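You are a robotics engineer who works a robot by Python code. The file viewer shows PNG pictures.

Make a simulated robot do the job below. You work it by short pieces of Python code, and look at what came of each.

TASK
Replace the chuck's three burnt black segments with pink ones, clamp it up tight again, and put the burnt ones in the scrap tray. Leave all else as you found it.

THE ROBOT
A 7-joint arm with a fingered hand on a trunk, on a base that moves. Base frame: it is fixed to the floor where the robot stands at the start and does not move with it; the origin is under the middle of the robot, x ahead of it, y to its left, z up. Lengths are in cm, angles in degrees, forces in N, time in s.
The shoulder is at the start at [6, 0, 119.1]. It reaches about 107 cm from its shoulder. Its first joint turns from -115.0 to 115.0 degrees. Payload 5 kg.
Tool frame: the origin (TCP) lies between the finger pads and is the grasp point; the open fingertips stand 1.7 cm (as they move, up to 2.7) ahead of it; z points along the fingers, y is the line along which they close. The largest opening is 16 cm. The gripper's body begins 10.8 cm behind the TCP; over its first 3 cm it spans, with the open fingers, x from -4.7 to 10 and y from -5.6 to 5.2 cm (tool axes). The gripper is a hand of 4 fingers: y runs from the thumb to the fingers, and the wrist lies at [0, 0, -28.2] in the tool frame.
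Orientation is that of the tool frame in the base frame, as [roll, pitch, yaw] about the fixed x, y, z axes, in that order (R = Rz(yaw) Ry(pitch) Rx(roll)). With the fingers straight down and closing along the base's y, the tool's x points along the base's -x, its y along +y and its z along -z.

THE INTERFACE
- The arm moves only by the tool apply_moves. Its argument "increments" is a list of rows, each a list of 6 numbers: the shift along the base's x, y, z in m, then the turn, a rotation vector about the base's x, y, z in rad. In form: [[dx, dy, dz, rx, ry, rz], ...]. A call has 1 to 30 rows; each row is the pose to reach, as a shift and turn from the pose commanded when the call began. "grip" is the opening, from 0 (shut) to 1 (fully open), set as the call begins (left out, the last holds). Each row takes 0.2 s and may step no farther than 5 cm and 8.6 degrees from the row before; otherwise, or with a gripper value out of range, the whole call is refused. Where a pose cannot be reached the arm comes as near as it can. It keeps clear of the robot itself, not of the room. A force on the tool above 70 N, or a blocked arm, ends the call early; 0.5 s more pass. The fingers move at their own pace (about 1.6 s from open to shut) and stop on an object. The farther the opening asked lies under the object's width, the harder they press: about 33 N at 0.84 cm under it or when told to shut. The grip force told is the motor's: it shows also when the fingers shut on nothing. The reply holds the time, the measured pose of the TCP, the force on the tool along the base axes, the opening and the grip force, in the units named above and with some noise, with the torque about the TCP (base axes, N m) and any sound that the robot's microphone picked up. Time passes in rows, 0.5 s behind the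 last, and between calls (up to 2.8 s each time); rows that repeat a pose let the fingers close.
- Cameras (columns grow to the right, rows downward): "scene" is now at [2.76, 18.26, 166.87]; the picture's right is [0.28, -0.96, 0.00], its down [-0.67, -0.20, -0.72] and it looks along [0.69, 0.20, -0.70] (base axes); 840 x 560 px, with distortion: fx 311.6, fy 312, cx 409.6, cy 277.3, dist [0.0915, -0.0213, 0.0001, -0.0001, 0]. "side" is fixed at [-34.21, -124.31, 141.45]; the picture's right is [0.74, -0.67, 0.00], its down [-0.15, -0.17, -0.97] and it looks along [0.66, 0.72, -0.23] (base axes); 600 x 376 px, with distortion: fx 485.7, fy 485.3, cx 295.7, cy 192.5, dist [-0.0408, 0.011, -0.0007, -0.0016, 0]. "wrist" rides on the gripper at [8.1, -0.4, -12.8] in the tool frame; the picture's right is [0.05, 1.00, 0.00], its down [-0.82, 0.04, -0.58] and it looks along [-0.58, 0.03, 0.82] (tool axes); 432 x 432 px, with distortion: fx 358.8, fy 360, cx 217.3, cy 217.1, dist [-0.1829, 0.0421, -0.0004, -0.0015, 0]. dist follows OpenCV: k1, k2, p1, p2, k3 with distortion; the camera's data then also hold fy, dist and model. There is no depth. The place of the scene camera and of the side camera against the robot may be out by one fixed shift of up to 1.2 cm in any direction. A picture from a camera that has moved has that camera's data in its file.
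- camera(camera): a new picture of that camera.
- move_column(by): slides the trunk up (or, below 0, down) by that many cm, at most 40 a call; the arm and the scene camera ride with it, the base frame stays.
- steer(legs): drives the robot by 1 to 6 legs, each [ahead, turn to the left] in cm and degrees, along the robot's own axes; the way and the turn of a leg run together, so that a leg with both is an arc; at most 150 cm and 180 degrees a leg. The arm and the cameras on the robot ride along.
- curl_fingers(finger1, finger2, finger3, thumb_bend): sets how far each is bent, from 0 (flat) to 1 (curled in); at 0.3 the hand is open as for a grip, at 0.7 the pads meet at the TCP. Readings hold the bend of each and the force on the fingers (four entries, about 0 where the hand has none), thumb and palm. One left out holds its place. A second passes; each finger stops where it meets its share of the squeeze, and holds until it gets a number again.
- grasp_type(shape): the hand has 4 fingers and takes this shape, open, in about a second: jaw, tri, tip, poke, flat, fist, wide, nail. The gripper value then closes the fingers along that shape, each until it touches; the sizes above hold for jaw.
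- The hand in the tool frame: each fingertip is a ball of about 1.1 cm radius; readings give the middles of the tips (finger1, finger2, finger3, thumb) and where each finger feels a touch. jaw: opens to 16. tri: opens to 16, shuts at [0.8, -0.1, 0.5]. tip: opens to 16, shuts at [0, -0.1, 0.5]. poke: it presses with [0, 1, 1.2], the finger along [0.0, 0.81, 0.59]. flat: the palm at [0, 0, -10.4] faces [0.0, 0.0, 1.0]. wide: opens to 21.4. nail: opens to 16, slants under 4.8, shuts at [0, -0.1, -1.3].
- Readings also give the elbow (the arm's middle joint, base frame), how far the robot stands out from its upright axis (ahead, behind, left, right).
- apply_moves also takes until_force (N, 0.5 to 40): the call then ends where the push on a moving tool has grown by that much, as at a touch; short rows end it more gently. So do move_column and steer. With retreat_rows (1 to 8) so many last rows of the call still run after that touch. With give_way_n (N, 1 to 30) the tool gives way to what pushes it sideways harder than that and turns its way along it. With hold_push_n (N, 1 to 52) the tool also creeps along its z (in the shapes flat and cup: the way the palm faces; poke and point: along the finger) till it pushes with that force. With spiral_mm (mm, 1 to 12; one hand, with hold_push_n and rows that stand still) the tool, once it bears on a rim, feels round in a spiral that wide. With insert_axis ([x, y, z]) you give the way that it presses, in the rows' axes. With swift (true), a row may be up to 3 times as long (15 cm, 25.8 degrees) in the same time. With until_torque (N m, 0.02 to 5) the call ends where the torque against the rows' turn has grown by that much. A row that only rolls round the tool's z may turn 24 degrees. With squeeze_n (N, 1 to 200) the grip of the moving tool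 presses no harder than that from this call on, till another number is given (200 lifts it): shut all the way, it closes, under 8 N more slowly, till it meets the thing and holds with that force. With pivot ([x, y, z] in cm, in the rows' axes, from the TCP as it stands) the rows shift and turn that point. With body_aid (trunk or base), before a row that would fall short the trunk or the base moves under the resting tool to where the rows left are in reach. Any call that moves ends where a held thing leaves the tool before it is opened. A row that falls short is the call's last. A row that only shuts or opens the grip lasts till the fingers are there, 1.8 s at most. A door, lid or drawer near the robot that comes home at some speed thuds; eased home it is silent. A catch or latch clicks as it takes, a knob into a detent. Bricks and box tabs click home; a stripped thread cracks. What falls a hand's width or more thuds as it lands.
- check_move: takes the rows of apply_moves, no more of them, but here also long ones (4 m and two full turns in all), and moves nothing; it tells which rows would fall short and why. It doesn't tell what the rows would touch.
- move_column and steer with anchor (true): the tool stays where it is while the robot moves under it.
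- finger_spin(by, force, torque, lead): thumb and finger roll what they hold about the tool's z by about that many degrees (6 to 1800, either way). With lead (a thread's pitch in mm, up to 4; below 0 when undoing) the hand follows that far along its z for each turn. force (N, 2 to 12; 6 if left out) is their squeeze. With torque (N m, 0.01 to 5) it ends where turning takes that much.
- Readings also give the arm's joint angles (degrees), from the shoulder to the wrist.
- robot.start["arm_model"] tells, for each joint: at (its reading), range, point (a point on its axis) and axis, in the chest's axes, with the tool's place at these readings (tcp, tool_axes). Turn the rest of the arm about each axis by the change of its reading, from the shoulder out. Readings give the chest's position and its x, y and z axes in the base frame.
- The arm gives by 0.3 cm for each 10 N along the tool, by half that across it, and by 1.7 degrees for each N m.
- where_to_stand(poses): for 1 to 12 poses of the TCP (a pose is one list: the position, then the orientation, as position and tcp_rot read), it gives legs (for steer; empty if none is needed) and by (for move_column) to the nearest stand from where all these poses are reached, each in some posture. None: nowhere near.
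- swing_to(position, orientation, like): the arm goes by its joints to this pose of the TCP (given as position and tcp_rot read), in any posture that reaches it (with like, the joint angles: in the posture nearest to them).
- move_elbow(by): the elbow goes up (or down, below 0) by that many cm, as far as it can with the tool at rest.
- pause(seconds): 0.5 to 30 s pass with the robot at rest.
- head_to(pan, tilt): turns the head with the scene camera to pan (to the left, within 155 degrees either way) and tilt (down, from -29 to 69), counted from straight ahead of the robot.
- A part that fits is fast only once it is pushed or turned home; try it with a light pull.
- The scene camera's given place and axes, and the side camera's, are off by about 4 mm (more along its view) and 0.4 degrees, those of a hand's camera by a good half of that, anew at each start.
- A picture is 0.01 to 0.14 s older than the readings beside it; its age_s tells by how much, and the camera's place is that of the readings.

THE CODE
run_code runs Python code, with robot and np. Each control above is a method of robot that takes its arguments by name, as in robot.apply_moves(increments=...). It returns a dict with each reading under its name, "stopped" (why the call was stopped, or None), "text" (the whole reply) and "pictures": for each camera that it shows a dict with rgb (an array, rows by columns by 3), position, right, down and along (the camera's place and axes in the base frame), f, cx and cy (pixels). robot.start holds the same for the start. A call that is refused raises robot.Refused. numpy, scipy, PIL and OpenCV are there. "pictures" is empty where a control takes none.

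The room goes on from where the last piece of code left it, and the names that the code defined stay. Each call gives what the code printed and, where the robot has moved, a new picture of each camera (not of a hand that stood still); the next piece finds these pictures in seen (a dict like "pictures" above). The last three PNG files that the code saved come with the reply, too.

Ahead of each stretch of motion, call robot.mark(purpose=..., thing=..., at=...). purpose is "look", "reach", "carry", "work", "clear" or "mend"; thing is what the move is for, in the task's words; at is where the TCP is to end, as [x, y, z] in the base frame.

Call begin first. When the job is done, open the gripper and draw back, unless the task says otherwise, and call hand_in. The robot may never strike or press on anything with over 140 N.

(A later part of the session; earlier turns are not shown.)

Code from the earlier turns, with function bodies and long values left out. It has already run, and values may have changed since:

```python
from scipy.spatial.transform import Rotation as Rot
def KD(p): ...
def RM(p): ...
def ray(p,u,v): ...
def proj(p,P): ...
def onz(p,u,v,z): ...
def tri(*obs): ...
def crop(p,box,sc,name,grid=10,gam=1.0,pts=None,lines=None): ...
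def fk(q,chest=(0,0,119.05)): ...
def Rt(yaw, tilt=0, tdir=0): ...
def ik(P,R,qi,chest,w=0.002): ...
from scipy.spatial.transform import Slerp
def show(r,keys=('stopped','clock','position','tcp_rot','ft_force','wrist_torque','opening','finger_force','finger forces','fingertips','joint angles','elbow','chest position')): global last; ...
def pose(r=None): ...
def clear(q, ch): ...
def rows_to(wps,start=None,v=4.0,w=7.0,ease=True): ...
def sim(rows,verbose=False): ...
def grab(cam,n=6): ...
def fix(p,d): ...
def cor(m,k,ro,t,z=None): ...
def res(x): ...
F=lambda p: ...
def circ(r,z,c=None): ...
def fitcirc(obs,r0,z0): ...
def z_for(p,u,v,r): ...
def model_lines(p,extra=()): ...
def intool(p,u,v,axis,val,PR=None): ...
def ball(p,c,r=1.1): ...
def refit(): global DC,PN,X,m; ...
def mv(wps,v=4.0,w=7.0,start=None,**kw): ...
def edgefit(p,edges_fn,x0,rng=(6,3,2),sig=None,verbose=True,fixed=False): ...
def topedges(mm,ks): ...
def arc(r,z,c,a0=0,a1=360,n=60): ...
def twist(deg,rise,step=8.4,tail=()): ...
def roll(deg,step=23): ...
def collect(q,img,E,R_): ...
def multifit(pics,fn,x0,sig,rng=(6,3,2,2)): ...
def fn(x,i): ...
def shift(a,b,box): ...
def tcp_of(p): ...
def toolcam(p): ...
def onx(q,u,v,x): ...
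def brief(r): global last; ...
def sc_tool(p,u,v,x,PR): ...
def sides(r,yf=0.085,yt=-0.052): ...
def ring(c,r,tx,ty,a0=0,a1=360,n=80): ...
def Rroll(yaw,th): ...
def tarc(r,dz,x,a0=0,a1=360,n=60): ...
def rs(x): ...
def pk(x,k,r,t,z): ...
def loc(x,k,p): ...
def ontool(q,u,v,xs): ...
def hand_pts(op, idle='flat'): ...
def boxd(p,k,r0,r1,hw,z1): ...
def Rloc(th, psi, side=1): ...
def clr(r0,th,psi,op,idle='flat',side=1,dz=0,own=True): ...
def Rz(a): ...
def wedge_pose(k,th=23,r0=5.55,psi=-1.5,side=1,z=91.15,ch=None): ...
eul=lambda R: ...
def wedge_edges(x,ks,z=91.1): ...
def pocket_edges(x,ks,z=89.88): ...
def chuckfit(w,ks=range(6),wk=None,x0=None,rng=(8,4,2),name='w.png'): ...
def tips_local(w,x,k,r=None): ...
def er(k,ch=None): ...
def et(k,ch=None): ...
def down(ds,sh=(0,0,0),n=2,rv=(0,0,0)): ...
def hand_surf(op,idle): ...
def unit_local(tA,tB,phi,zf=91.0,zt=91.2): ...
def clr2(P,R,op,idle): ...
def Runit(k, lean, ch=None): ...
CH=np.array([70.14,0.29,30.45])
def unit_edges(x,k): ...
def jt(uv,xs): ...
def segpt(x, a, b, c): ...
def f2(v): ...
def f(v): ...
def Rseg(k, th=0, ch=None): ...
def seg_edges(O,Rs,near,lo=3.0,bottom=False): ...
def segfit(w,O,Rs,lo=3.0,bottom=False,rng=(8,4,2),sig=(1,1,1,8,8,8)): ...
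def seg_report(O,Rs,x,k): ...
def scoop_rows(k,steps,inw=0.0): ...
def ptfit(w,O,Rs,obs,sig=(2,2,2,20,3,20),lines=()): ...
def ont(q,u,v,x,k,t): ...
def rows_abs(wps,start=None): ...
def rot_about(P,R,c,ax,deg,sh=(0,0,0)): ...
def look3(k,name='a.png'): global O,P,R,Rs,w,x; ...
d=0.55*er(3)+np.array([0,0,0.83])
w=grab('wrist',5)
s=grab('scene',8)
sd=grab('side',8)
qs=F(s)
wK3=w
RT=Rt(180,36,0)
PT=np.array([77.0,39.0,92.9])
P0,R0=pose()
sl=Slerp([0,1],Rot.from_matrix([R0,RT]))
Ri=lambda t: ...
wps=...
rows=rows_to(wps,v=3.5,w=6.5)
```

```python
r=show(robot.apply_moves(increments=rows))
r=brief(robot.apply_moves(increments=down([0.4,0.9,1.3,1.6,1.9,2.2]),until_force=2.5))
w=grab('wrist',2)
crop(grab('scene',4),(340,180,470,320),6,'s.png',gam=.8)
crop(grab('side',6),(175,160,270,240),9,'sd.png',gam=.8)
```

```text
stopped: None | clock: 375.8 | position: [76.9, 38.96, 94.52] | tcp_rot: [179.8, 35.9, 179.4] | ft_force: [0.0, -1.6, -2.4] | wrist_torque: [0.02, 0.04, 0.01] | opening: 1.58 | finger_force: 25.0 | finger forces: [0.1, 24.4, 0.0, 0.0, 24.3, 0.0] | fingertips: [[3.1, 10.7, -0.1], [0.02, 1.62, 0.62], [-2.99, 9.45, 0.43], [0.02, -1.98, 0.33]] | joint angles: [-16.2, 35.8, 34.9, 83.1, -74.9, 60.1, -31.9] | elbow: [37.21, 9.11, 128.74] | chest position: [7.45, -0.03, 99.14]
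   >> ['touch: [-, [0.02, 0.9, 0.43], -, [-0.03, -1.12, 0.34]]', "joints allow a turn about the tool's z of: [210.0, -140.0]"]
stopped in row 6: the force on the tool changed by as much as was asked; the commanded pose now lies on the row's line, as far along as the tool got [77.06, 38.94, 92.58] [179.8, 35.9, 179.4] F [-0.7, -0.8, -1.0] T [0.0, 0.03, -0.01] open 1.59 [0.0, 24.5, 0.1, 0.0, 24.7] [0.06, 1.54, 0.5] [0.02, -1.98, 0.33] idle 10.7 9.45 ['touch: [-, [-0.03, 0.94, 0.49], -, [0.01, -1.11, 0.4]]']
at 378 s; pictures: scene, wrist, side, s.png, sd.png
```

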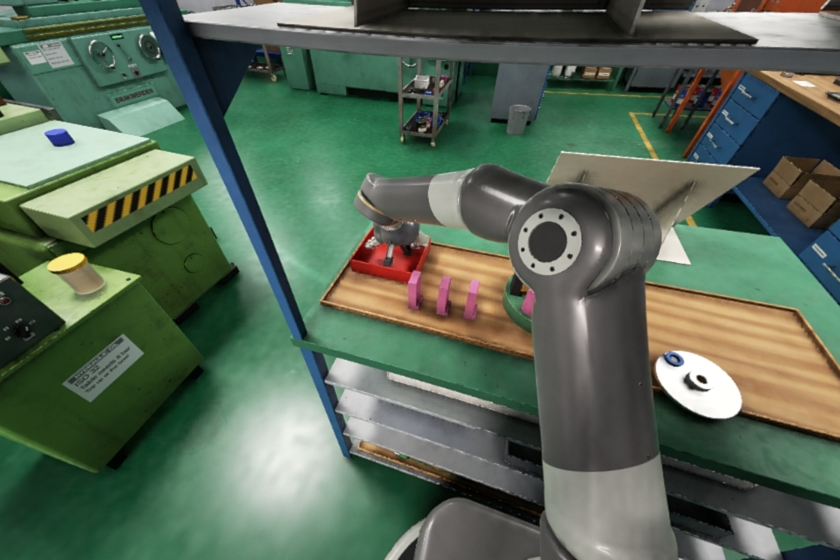

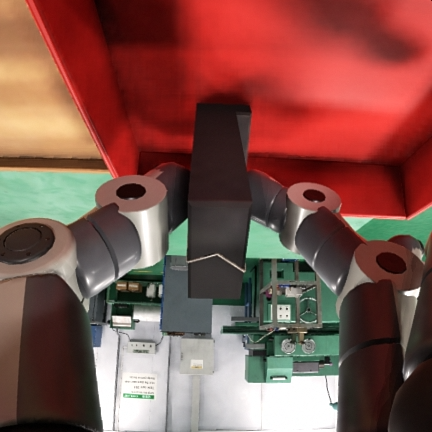

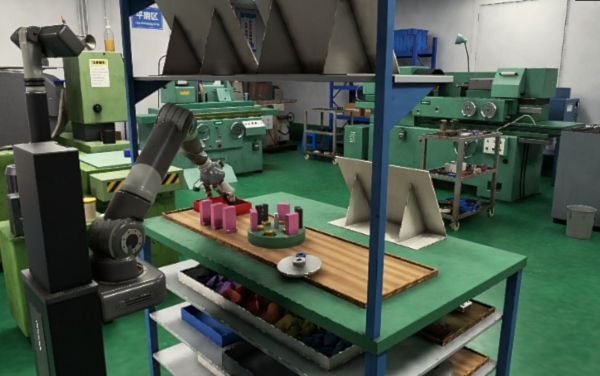

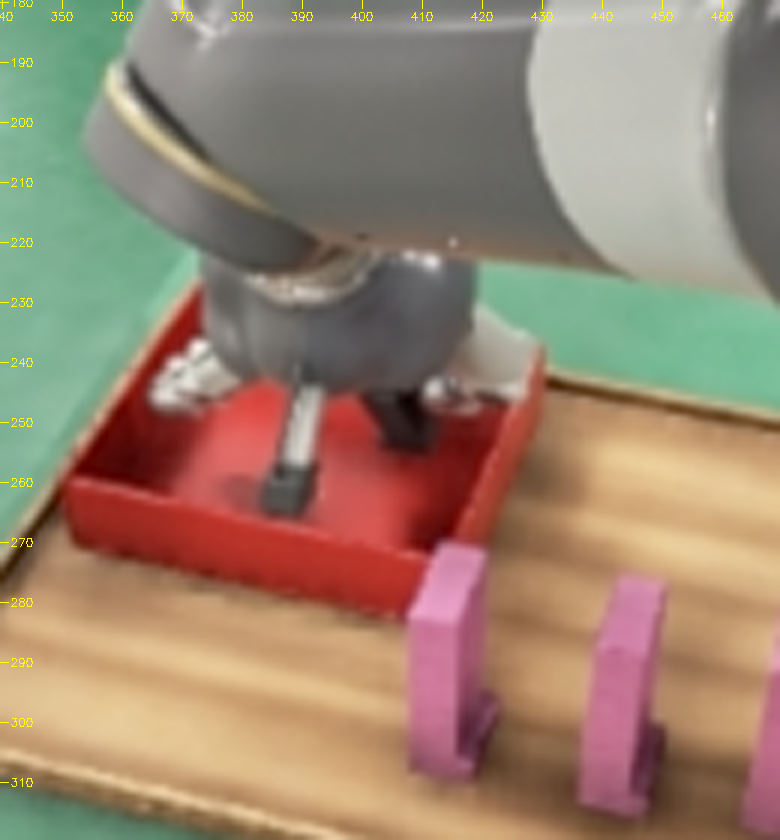

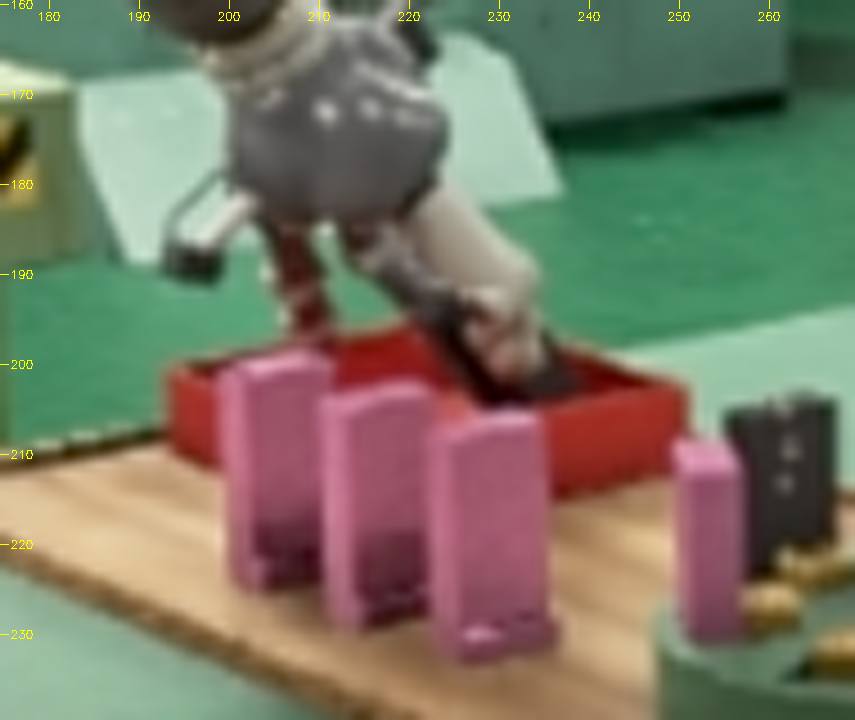

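```python
robot.mark(purpose='clear',thing='burnt segment in the scrap tray',at=[75,38,101])
P0,R0=pose()
r=brief(robot.apply_moves(increments=down([0,0,0,-0.5,-2,-4.5,-7,-8.5]),grip=0.24)); print(r['text'].split('\n')[-1])
crop(grab('scene',4),(340,180,470,320),6,'s.png',gam=.8)
q=F(wK3)
xk=edgefit(wK3,lambda x:unit_edges(x,3)+[arc(0.8,95.4+x[3],x,0,360,20)]+wedge_edges(x,[0,5],91.1+x[3]),np.r_[CH,0.1],rng=(8,4,2),sig=[1,1,.05,1])
for uv in [(249.5,93.3),(232,95.7),(219.7,97.3)]: print(loc(xk,3,onz(q,*uv,91.1+xk[3])))
crop(wK3,(190,65,270,125),11,'a.png',gam=.6)
```

```text
None [76.93, 38.89, 100.91] [180.0, 35.5, 179.6] F [-0.1, 0.3, 0.1] T [-0.02, 0.03, 0.01] open 4.02 [0.1, 0.0, 0.0, 0.0, 0.1] [-0.03, 2.97, 0.61] [-0.05, -3.19, 0.44] idle 12.52 12.51 []
head pan, tilt: [16.6, 44.3]
edgefit [69.843  0.247 30.661  0.064] n 112 / 142 med 0.32
[ 5.81 -1.28 91.16]
[ 7.18 -1.22 91.16]
[ 8.1  -1.19 91.16]
at 381 s; pictures: scene, wrist, side, s.png, a.png
```

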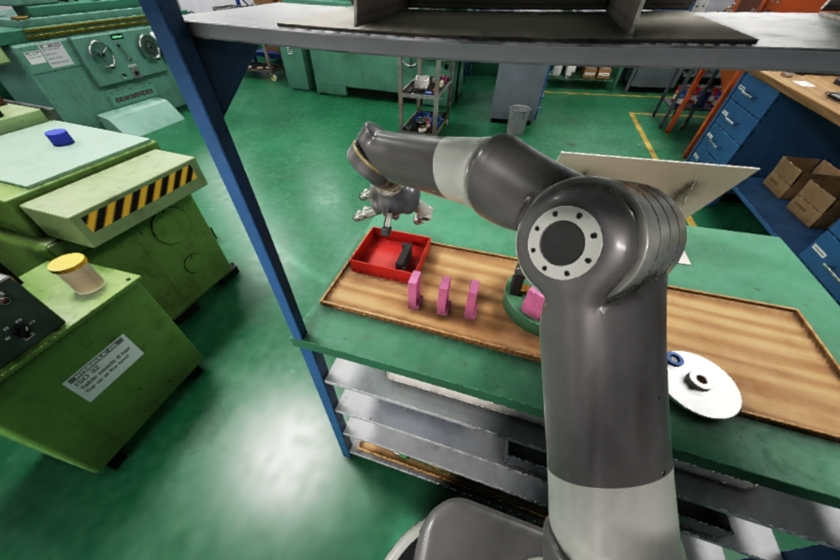

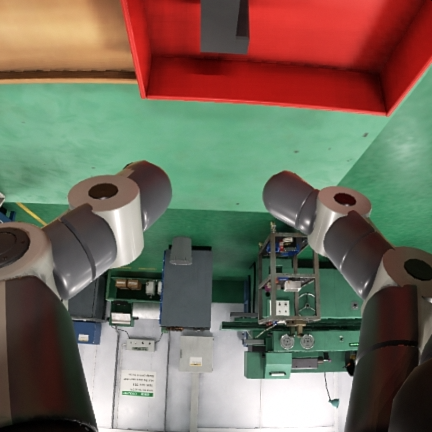

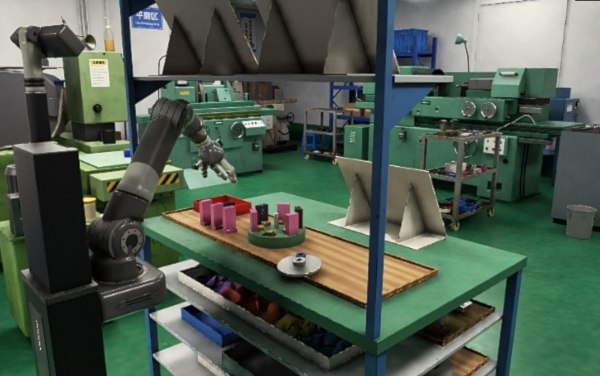

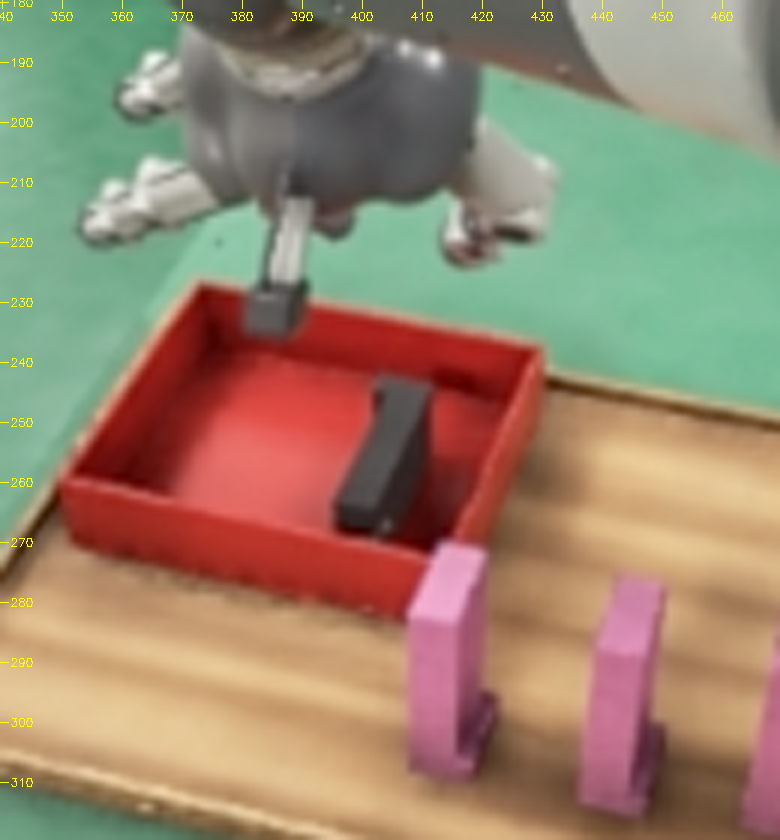

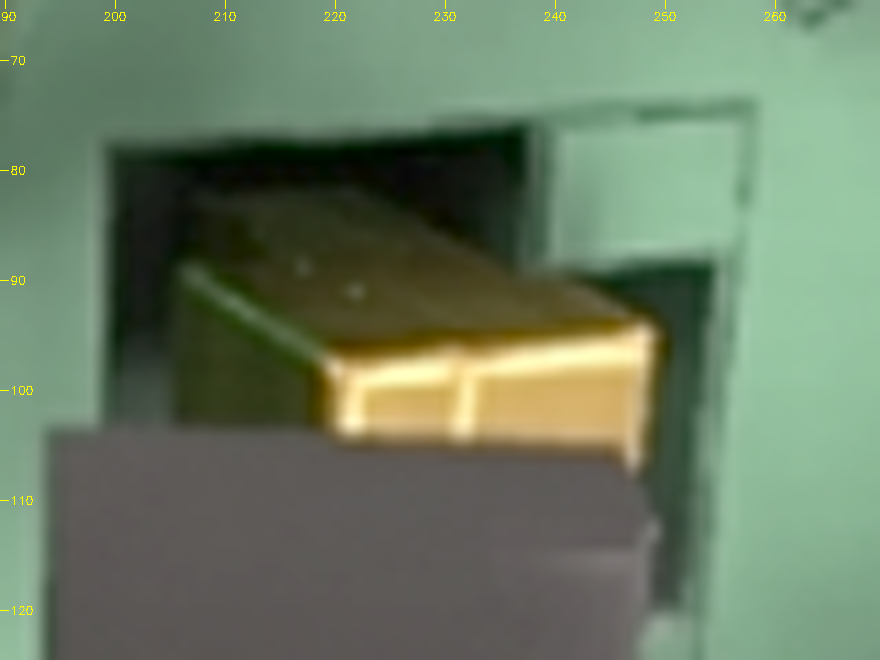

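```python
def radial_local(rc,t,phi,zf,zt,op):
    L=op+2.38
    dz=zf-zt; dr=np.sqrt(L*L-dz*dz)
    A=np.array([rc+dr/2+0.09,t,zf]); B=np.array([rc-dr/2+0.09-0.18,t,zt])
    d=A-B; L=np.linalg.norm(d); u=d/L
    ut=np.array([0,np.sqrt(L*L-.04),.2])/L
    zd=np.array([0,0,-1.]); zd=zd-u*(zd@u); zd/=np.linalg.norm(zd); xd=np.cross(u,zd)
    W=Rot.from_rotvec(u*np.radians(phi)).as_matrix()@np.c_[xd,u,zd]
    R=W@np.c_[[1,0,0],ut,np.cross([1,0,0],ut)].T; P=(A+B)/2-R@np.array([0,-.09,.5])
    return P,R
print('stud, nb | idle...')
for rc in (6.95,7.95):
  for t,phi in [(0,0),(0.4,0),(0.4,-5),(0.4,-8),(0.3,-12)]:
    for zf,zt in [(90.98,91.25),(90.95,90.75)]:
        P,R=radial_local(rc,t,phi,zf,zt,2.7); print(rc,t,phi,zf,zt,clr2(P,R,2.7,'flat')[:2],np.round(R@[0,0,-1],2))
```

```text
stud, nb | idle...
6.95 0 0 90.98 91.25 [-0.13, 2.33] [0.01 0.   1.  ]
6.95 0 0 90.95 90.75 [-0.91, 2.26] [-0.08  0.    1.  ]
6.95 0.4 0 90.98 91.25 [-0.09, 1.95] [0.01 0.   1.  ]
6.95 0.4 0 90.95 90.75 [-0.87, 1.87] [-0.08  0.    1.  ]
6.95 0.4 -5 90.98 91.25 [0.01, 1.92] [0.01 0.09 1.  ]
6.95 0.4 -5 90.95 90.75 [-0.72, 1.8] [-0.08  0.09  0.99]
6.95 0.4 -8 90.98 91.25 [0.09, 1.9] [0.01 0.14 0.99]
6.95 0.4 -8 90.95 90.75 [-0.59, 1.74] [-0.08  0.14  0.99]
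6.95 0.3 -12 90.98 91.25 [0.17, 1.95] [0.01 0.21 0.98]
6.95 0.3 -12 90.95 90.75 [-0.43, 1.75] [-0.08  0.21  0.98]
7.95 0 0 90.98 91.25 [0.69, 2.69] [0.01 0.   1.  ]
7.95 0 0 90.95 90.75 [-0.17, 2.39] [-0.08  0.    1.  ]
7.95 0.4 0 90.98 91.25 [0.71, 2.37] [0.01 0.   1.  ]
7.95 0.4 0 90.95 90.75 [-0.14, 2.02] [-0.08  0.    1.  ]
7.95 0.4 -5 90.98 91.25 [0.79, 2.23] [0.01 0.09 1.  ]
7.95 0.4 -5 90.95 90.75 [-0.03, 1.9] [-0.08  0.09  0.99]
7.95 0.4 -8 90.98 91.25 [0.82, 2.15] [0.01 0.14 0.99]
7.95 0.4 -8 90.95 90.75 [0.08, 1.82] [-0.08  0.14  0.99]
7.95 0.3 -12 90.98 91.25 [0.83, 2.12] [0.01 0.21 0.98]
7.95 0.3 -12 90.95 90.75 [0.13, 1.82] [-0.08  0.21  0.98]
at 381 s; pictures: none, as the robot has not moved
```

```python
def to_world(k,P,R,ch=None):
    ch=CH if ch is None else ch; A=Rz(ch[2]+60*k); return A@P+[ch[0],ch[1],0],A@R
PW,RW=to_world(3,*radial_local(6.95,0.25,-5,90.98,91.27,2.7)); print(PW,eul(RW))
robot.mark(purpose='reach',thing='loose brass wedge in the near pocket',at=[float(a) for a in PW])
wps=[(np.array([74,32,102.5]),Rt(150,15,0)),(np.array([69,18,102.5]),Rt(70)),(np.array([66,6,102.2]),Rt(-10)),(np.array([64.3,-2,101.5]),Rt(-52)),(PW+[0,0,7.8],RW)]
def split_run(wps,v,w_,dry=False,**kw):
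    rows=rows_to(wps,v=v,w=w_); sim(rows); P0,R0=pose()
    if dry: return rows
    if len(rows)<=30: return brief(robot.apply_moves(increments=rows,**kw))
    n=len(rows)//2; ab=[(P0+100*np.array(a[:3]),Rot.from_rotvec(a[3:]).as_matrix()@R0) for a in rows]
    brief(robot.apply_moves(increments=rows[:n],**kw)); return brief(robot.apply_moves(increments=rows_abs(ab[n:],ab[n-1])))
rows=split_run(wps,4,8.5,dry=True); print(len(rows),max(np.degrees((Rot.from_rotvec(rows[i+1][3:])*Rot.from_rotvec(rows[i][3:]).inv()).magnitude()) for i in range(len(rows)-1)))
print(robot.check_move(increments=rows[::2]+[rows[-1]])['text'])
```

```text
[64.213 -3.535 91.621] [-179.00647509280958, 4.992374933165945, -59.27361993919394]
n 32 end q [ 10.  14.   4.  94. -22.  89. 116.] max err 0.0 min shelf gap 2.8
32 8.21106466937148
would fall short: row 13, 14, 15, 16, 17 (row 13: joint 7 at its end (1 is at the shoulder); short by 0.6 cm and 70.0 degrees; another posture of the arm reaches the last pose; with body_aid the robot looks for a place from which the rows are in reach)
fingertips at the last pose, as now bent (base frame): [[55.1, -12.6, 100.5], [61.6, -5.0, 98.8], [52.0, -7.4, 101.0], [67.0, -1.8, 99.1]]
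at 381 s; pictures: scene, wrist, side
```

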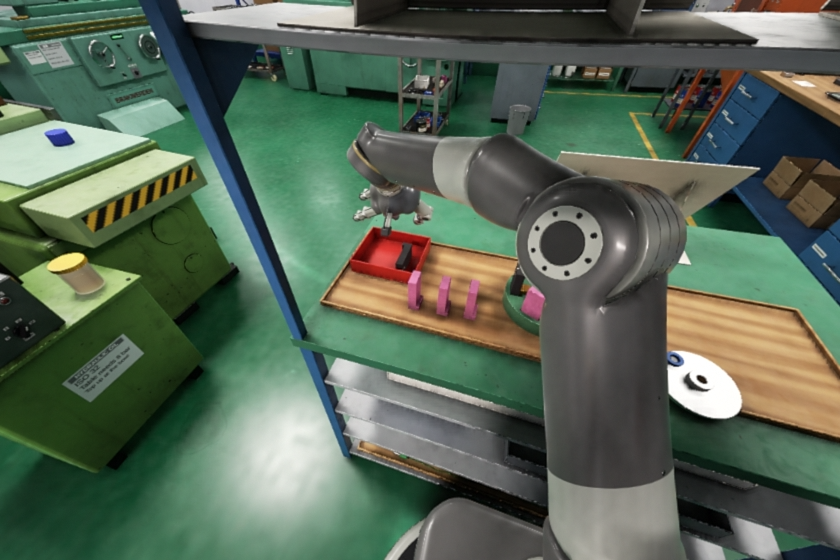

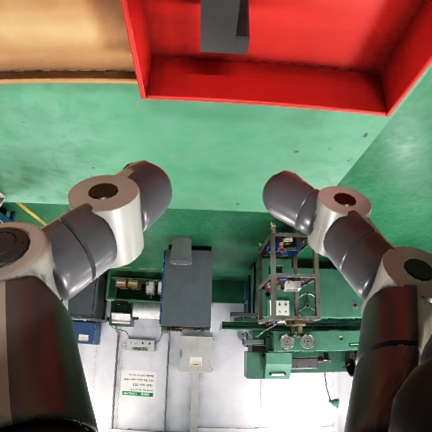

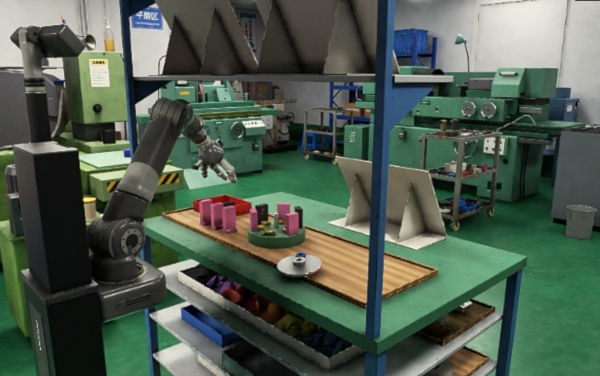

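```python
wps=[(np.array([74,32,101.3]),Rt(150,15,0)),(np.array([69,18,100.6]),Rt(70)),(np.array([66,6,100.4]),Rt(-10)),(np.array([64.5,-2,100.0]),Rt(-52)),(PW+[0,0,7.6],RW)]
r=split_run(wps,4,8.5,grip=0.172); print(r['joint angles'],r['elbow'])
w=grab('wrist',6); x=chuckfit(w,ks=range(6),wk=[0,1,2,4,5],name=None); tips_local(w,x,3)
def wedge_top(v):
    # v: x,y,z of the top's centre, yaw of the nose direction
    t=np.radians(v[3]); p=lambda a,b:np.array([v[0]+a*np.cos(t)-b*np.sin(t),v[1]+a*np.sin(t)+b*np.cos(t),v[2]])
    c=[p(-1.135,-1.2),p(-1.135,1.2),p(1.135,1.2),p(1.135,-1.2)]; return [(c[i],c[(i+1)%4]) for i in range(4)]
g=pk(x,3,6.95,0,91.1+x[3]); v=edgefit(w,wedge_top,np.r_[g,x[2]+180],rng=(8,4,2),sig=[1,1,.1,10]); print(loc(x,3,v[:3]-[0,0,x[3]]),v[3]-x[2]-180)
crop(w,(0,0,432,432),2,'a.png',grid=20,gam=.8,lines=[proj(F(w),np.array(e)) for e in wedge_top(v)+pocket_edges(x,range(6),89.88+x[3])])
crop(w,(150,70,290,200),6,'b.png',gam=.6)
```

```text
n 32 end q [ 10.  14.   4.  94. -22.  88. 116.] max err 0.0 min shelf gap 3.5
None [68.71, 17.04, 100.59] [179.5, 0.1, 62.9] F [-0.8, 0.5, 0.6] T [-0.02, 0.03, 0.0] open 2.64 [0.0, 0.0, 0.1, 0.0, 0.1] [-0.04, 2.4, 0.73] [0.05, -2.59, 0.39] idle 12.45 12.31 []
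None [64.31, -3.42, 99.27] [-179.2, 5.4, -59.5] F [0.0, 0.0, -0.4] T [0.03, -0.01, 0.01] open 2.64 [0.1, 0.1, 0.0, 0.0, 0.0] [-0.04, 2.4, 0.73] [0.05, -2.59, 0.39] idle 12.45 12.31 []
[9.3, 14.5, 3.4, 93.5, -22.1, 88.8, 116.1] [27.11, -2.03, 135.64]
edgefit [70.069  0.324 30.143 -0.328] n 279 / 448 med 0.47
finger [ 9.35  0.04 98.79]  thumb [ 4.36  0.12 99.18]  tcp [64.12 -3.28 99.21] [-179.3    5.3  -59.3]
edgefit [ 63.904  -3.281  90.749 211.35 ] n 32 / 32 med 0.13
[ 7.14  0.02 91.08] 1.2074217732613874
at 388 s; pictures: scene, wrist, side, a.png, b.png
```

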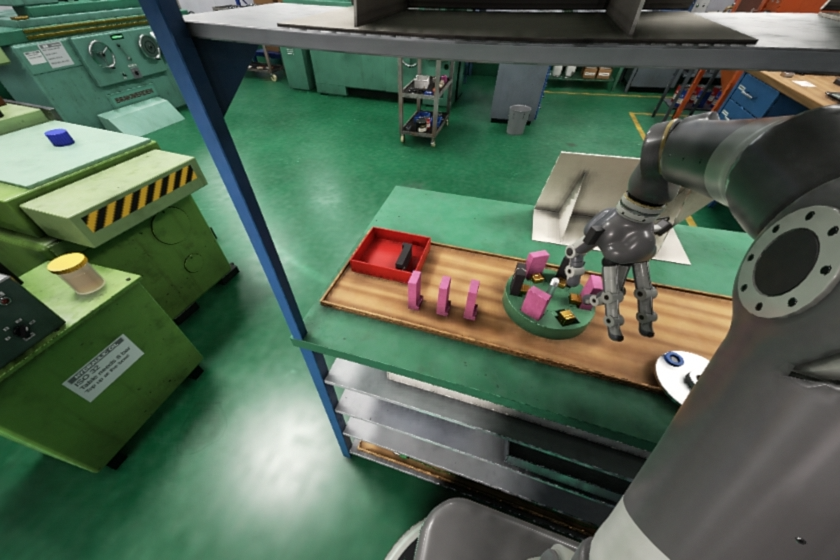

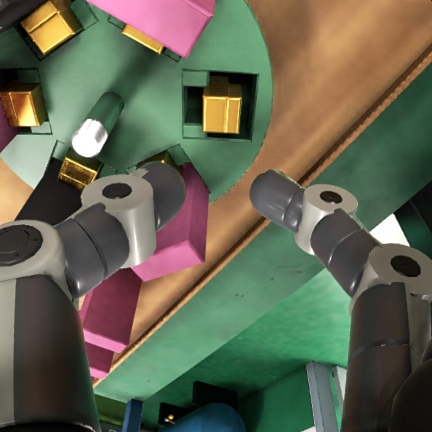

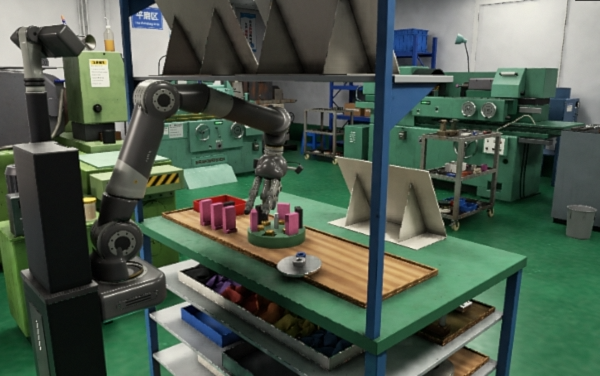

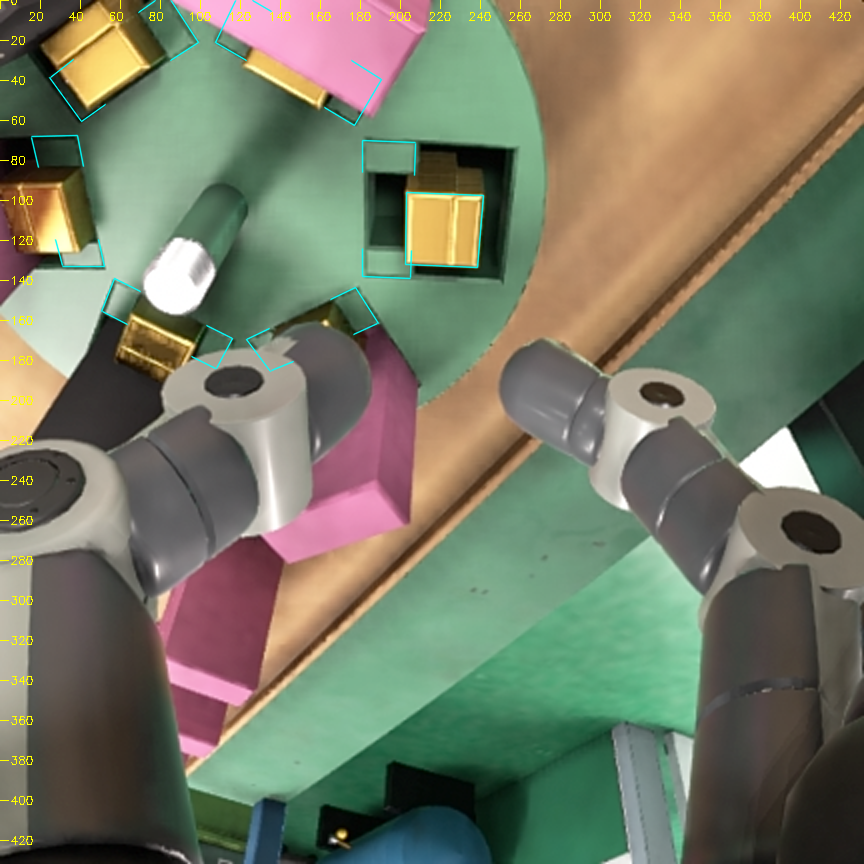

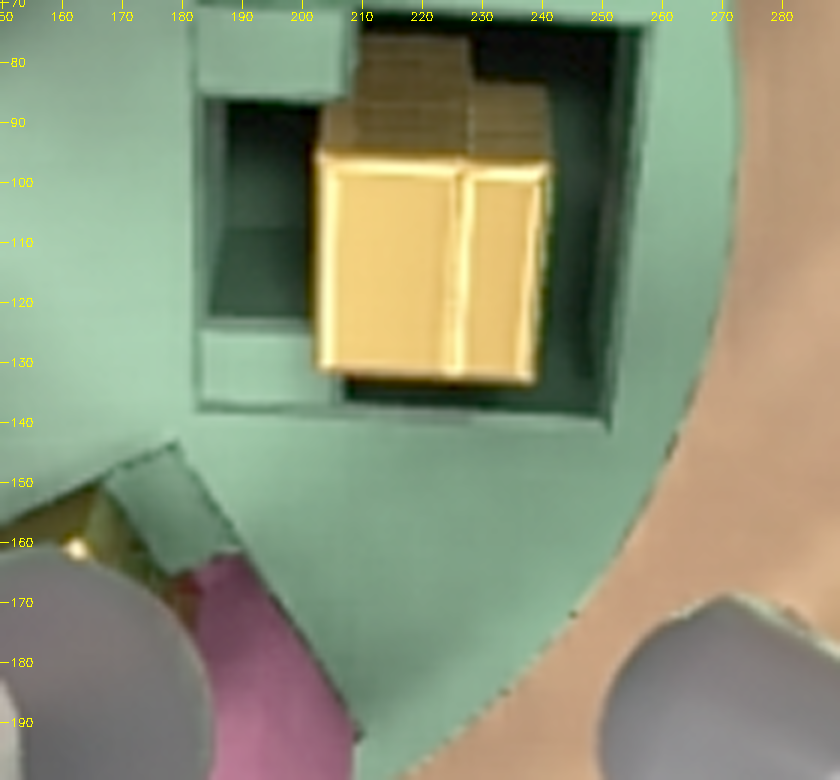

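```python
q=F(w)
for nm,uv in [('pocket out near',(257.7,74.3)),('pocket out far',(251.5,141)),('pocket in far',(182,138)),('filler out',(207.5,86)),('filler far',(206.5,124))]: print(nm,loc(x,3,onz(q,*uv,89.88+x[3])))
for nm,uv in [('leg bottom',(228,76)),('nose bottom',(240.5,83.7)),('top',(241.5,97))]: print(nm,ont(q,*uv,x,3,1.22))
CH=np.array([70.1,0.3,30.35])
P0,R0=pose()
rows=down([0.4,1.2,2.2,3.2,4.2,5.2,6.2,6.9,7.3,7.55,7.75,7.95,8.15,8.3],0.48*er(3)+0.12*et(3),2,et(3)*np.radians(-3.6))
r=brief(robot.apply_moves(increments=rows,pivot=[float(a) for a in R0@[0,0,.5]],until_force=4))
w=grab('wrist',5); tips_local(w,np.r_[CH,0],3)
crop(w,(60,60,360,300),3,'b.png',grid=20,gam=.7)
```

```text
pocket out near [ 9.22  2.33 89.55]
pocket out far [ 9.34 -2.28 89.55]
pocket in far [ 4.62 -2.36 89.55]
filler out [ 6.2   1.37 89.55]
filler far [ 6.24 -1.23 89.55]
leg bottom [ 7.51  1.22 87.24]
nose bottom [ 8.32  1.22 88.63]
top [ 8.29  1.22 90.98]
stopped in row 13: the force on the tool changed by as much as was asked; the commanded pose now lies on the row's line, as far along as the tool got [63.75, -3.8, 91.65] [177.6, 5.3, -59.8] F [-1.2, -0.4, 1.8] T [0.0, 0.0, -0.05] open 2.55 [0.0, 0.1, 0.0, 0.0, 1.8] [-0.04, 2.4, 0.73] [0.05, -2.59, 0.39] idle 12.45 12.31 ['touch: [-, -, -, [0.72, -2.95, 1.79]]']
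finger [ 9.84  0.19 91.12]  thumb [ 4.84  0.29 91.24]  tcp [63.85 -3.69 91.74] [177.7   5.4 -59.6]
at 392 s; pictures: scene, wrist, side, b.png
```

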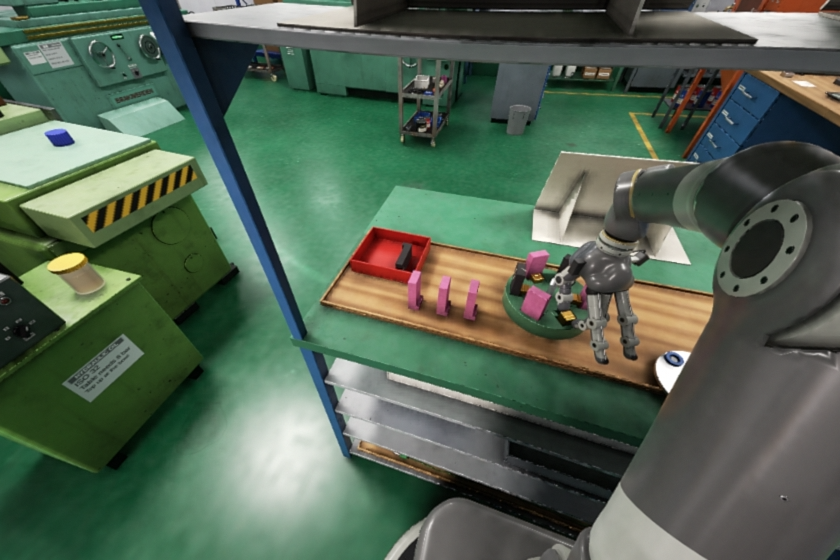

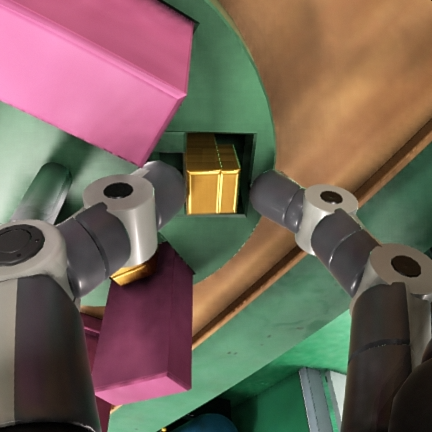

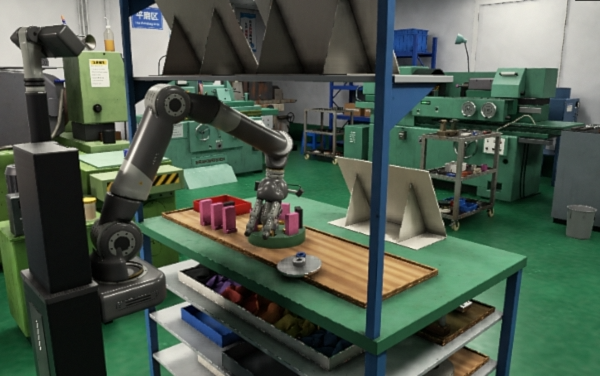

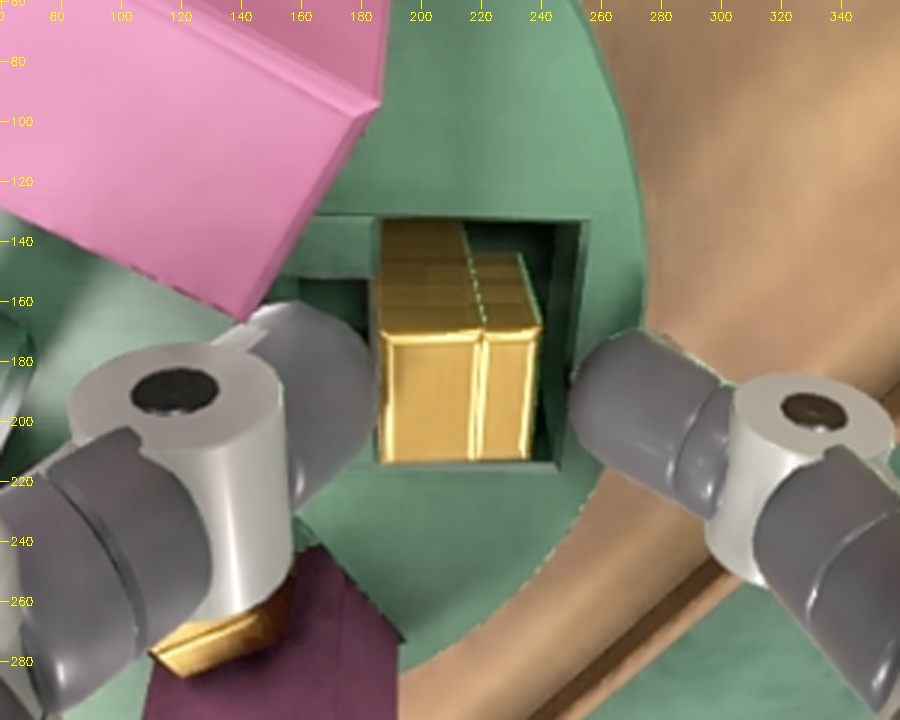

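```python
rows=down([-0.02,0.03,0.12,0.22,0.3,0.36],0.24*er(3),2)
r=brief(robot.apply_moves(increments=rows,until_force=5))
w=grab('wrist',3); tips_local(w,np.r_[CH,0],3)
r=brief(robot.apply_moves(increments=down([0.0]*5),grip=0.0,squeeze_n=10))
w=grab('wrist',5); tips_local(w,np.r_[CH,0],3)
crop(w,(60,60,360,300),3,'b.png',grid=20,gam=.7)
```

```text
stopped in row 6: the force on the tool changed by as much as was asked; the commanded pose now lies on the row's line, as far along as the tool got [63.75, -3.96, 91.48] [177.2, 5.3, -59.9] F [-1.0, -0.3, 1.1] T [0.03, -0.08, -0.01] open 2.81 [0.1, 0.1, 0.1, 0.0, 1.2] [0.0, 2.37, 0.58] [-0.02, -2.7, 0.36] idle 12.45 12.31 ['touch: [-, -, -, [-0.28, -6.75, -3.84]]']
finger [10.08  0.12 91.2 ]  thumb [ 5.    0.1  91.17]  tcp [63.55 -3.73 91.66] [177.1   5.4 -59.7]
None [63.75, -3.95, 91.48] [177.1, 5.4, -59.8] F [-0.49, -0.13, 0.89] T [-0.07, -0.02, 0.0] open 1.86 [0.0, 4.0, 0.1, 0.0, 3.6] [-0.03, 1.94, 0.58] [-0.04, -2.08, 0.41] idle 11.24 11.57 ['touch: [-, [0.03, 1.12, 1.06], -, [-0.01, -1.12, 0.64]]']
finger [ 9.65  0.08 91.19]  thumb [ 5.62  0.07 91.15]  tcp [63.55 -3.72 91.66] [177.    5.4 -59.7]
at 395 s; pictures: scene, wrist, side, b.png
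```

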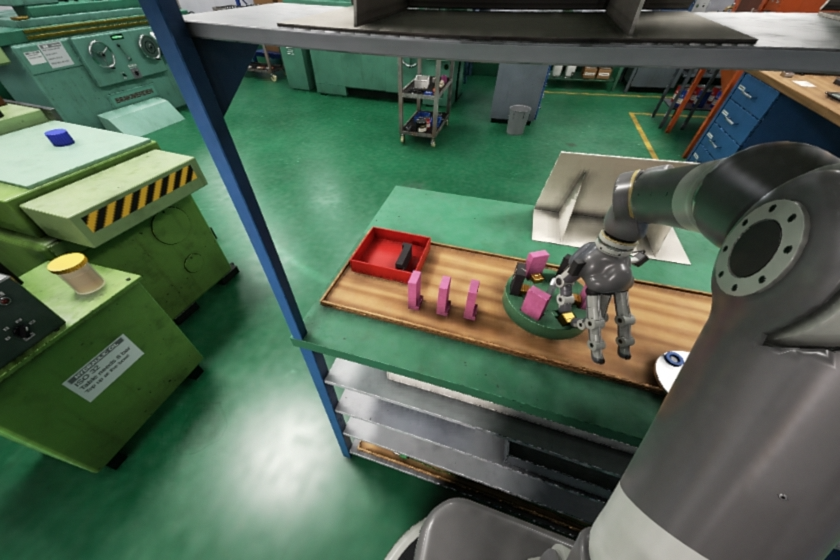

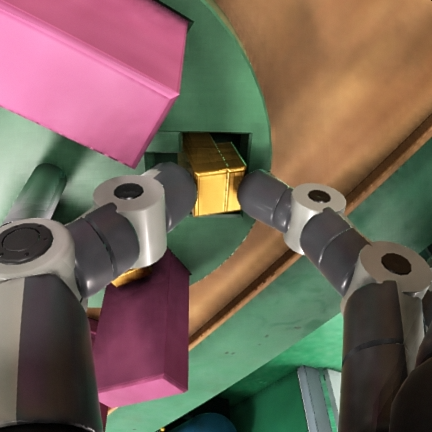

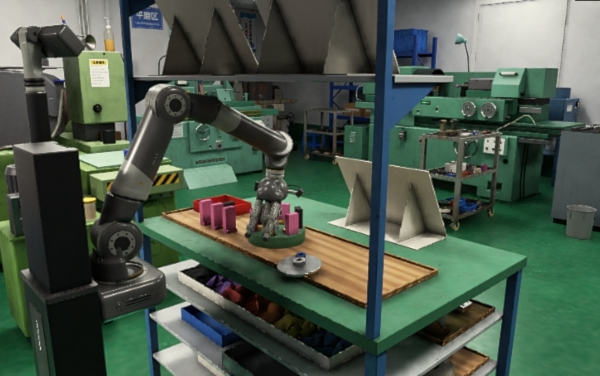

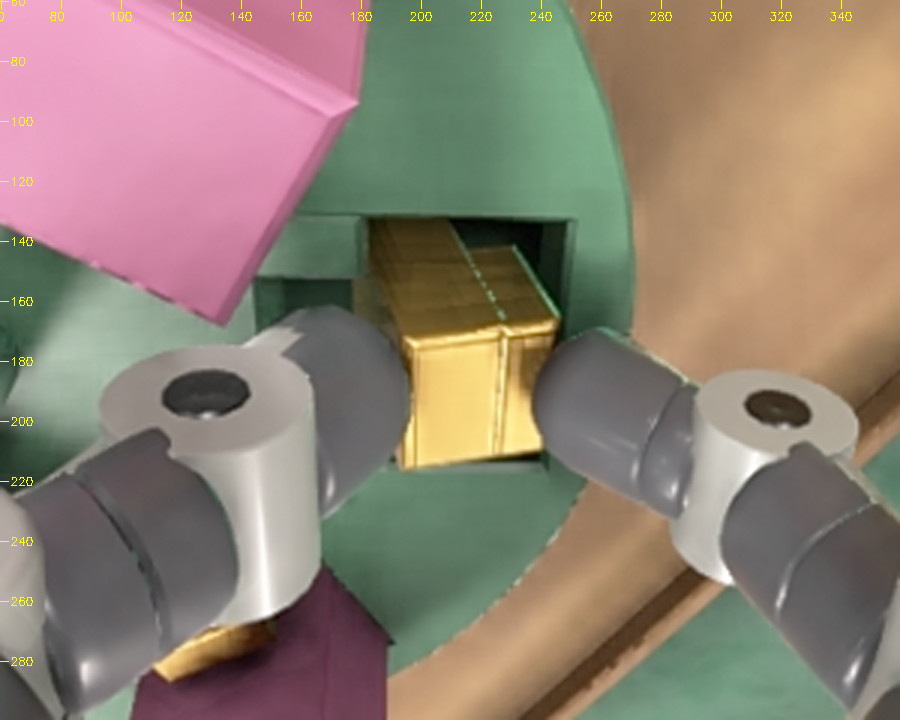

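```python
w=grab('wrist',5); crop(w,(60,60,360,300),3,'b.png',grid=20,gam=.7)
x=edgefit(w,lambda x:[(pk(x,3,4.55,2.33,89.88+x[3]),pk(x,3,9.25,2.33,89.88+x[3])),(pk(x,3,9.25,2.33,89.88+x[3]),pk(x,3,9.25,0.8,89.88+x[3])),(pk(x,3,6.2,-2.33,89.88+x[3]),pk(x,3,9.0,-2.33,89.88+x[3])),arc(10.15,89.88+x[3],x,x[2]+180+8,x[2]+180+50,15),(pk(x,3,4.55,1.3,89.88+x[3]),pk(x,3,6.2,1.3,89.88+x[3]))],np.r_[CH,0],rng=(8,4,2),sig=[1,1,.05,1])
tips_local(w,x,3)
q=F(w)
for nm,uv in [('top in',(194,171)),('top out',(246,164.5)),('nose bottom',(231.5,141.5))]: print(nm,ont(q,*uv,x,3,1.22))
```

```text
edgefit [69.945  0.241 30.343  0.097] n 31 / 46 med 0.26
finger [ 9.48  0.11 91.09]  thumb [ 5.46  0.1  91.06]  tcp [63.55 -3.72 91.66] [177.    5.4 -59.7]
top in [ 6.59  1.22 91.23]
top out [ 8.81  1.22 90.65]
nose bottom [ 8.35  1.22 88.64]
at 395 s; pictures: b.png
```

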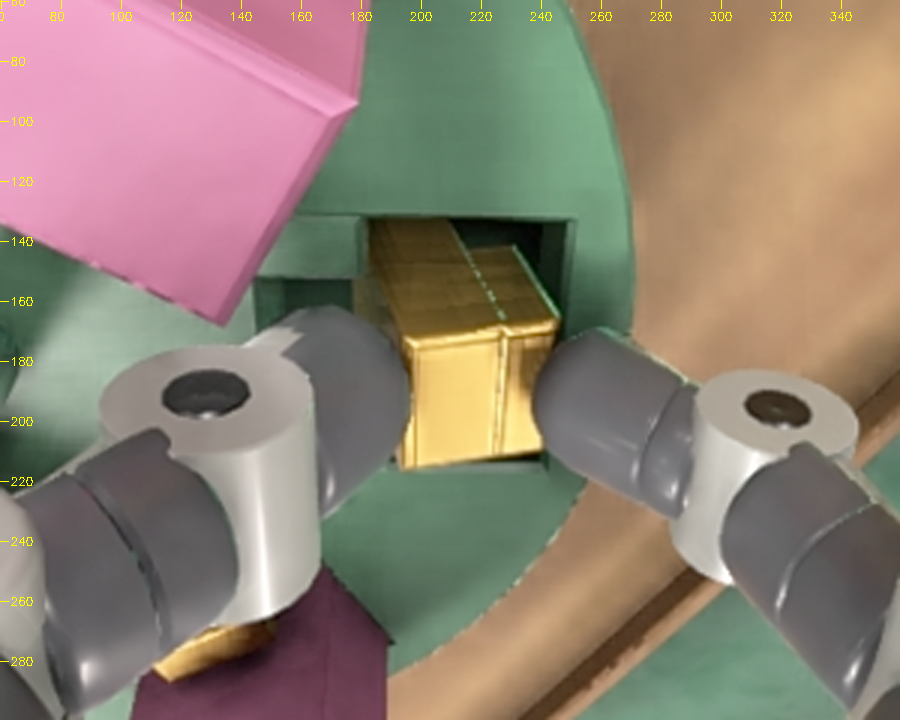

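```python
P0,R0=pose()
rows=down([-0.08,-0.16,-0.2,-0.2,-0.2],-0.42*er(3)+0.12*et(3),3,er(3)*np.radians(-4))
r=brief(robot.apply_moves(increments=rows,pivot=[float(a) for a in R0@[0,0,.5]],grip=0.16))
def pocket_view(k,sg=1):
    return lambda x:[(pk(x,k,4.55,sg*2.33,89.88+x[3]),pk(x,k,9.25,sg*2.33,89.88+x[3])),(pk(x,k,9.25,sg*2.33,89.88+x[3]),pk(x,k,9.25,sg*0.8,89.88+x[3])),(pk(x,k,6.2,-sg*2.33,89.88+x[3]),pk(x,k,9.0,-sg*2.33,89.88+x[3])),arc(10.15,89.88+x[3],x,x[2]+60*k+sg*8,x[2]+60*k+sg*50,15),(pk(x,k,4.55,sg*1.3,89.88+x[3]),pk(x,k,6.2,sg*1.3,89.88+x[3]))]
w=grab('wrist',4); x=edgefit(w,pocket_view(3),np.r_[CH,0],rng=(8,4,2),sig=[1,1,.05,1]); tips_local(w,x,3)
crop(w,(60,60,360,300),3,'b.png',grid=20,gam=.7)
```

```text
None [64.2, -3.77, 91.8] [177.5, 9.1, -59.7] F [-0.41, -0.58, 0.41] T [0.03, -0.02, -0.01] open 2.41 [0.0, 0.2, 0.0, 0.0, 1.0] [-0.02, 2.19, 0.53] [0.02, -2.33, 0.41] idle 11.59 11.22 ['touch: [-, -, -, [-0.36, -6.41, -3.54]]']
edgefit [70.242  0.278 30.348  0.095] n 29 / 46 med 0.48
finger [ 9.46  0.14 91.14]  thumb [ 4.93  0.17 91.06]  tcp [64.11 -3.58 91.66] [177.6   9.2 -59.7]
at 397 s; pictures: scene, wrist, side, b.png
```

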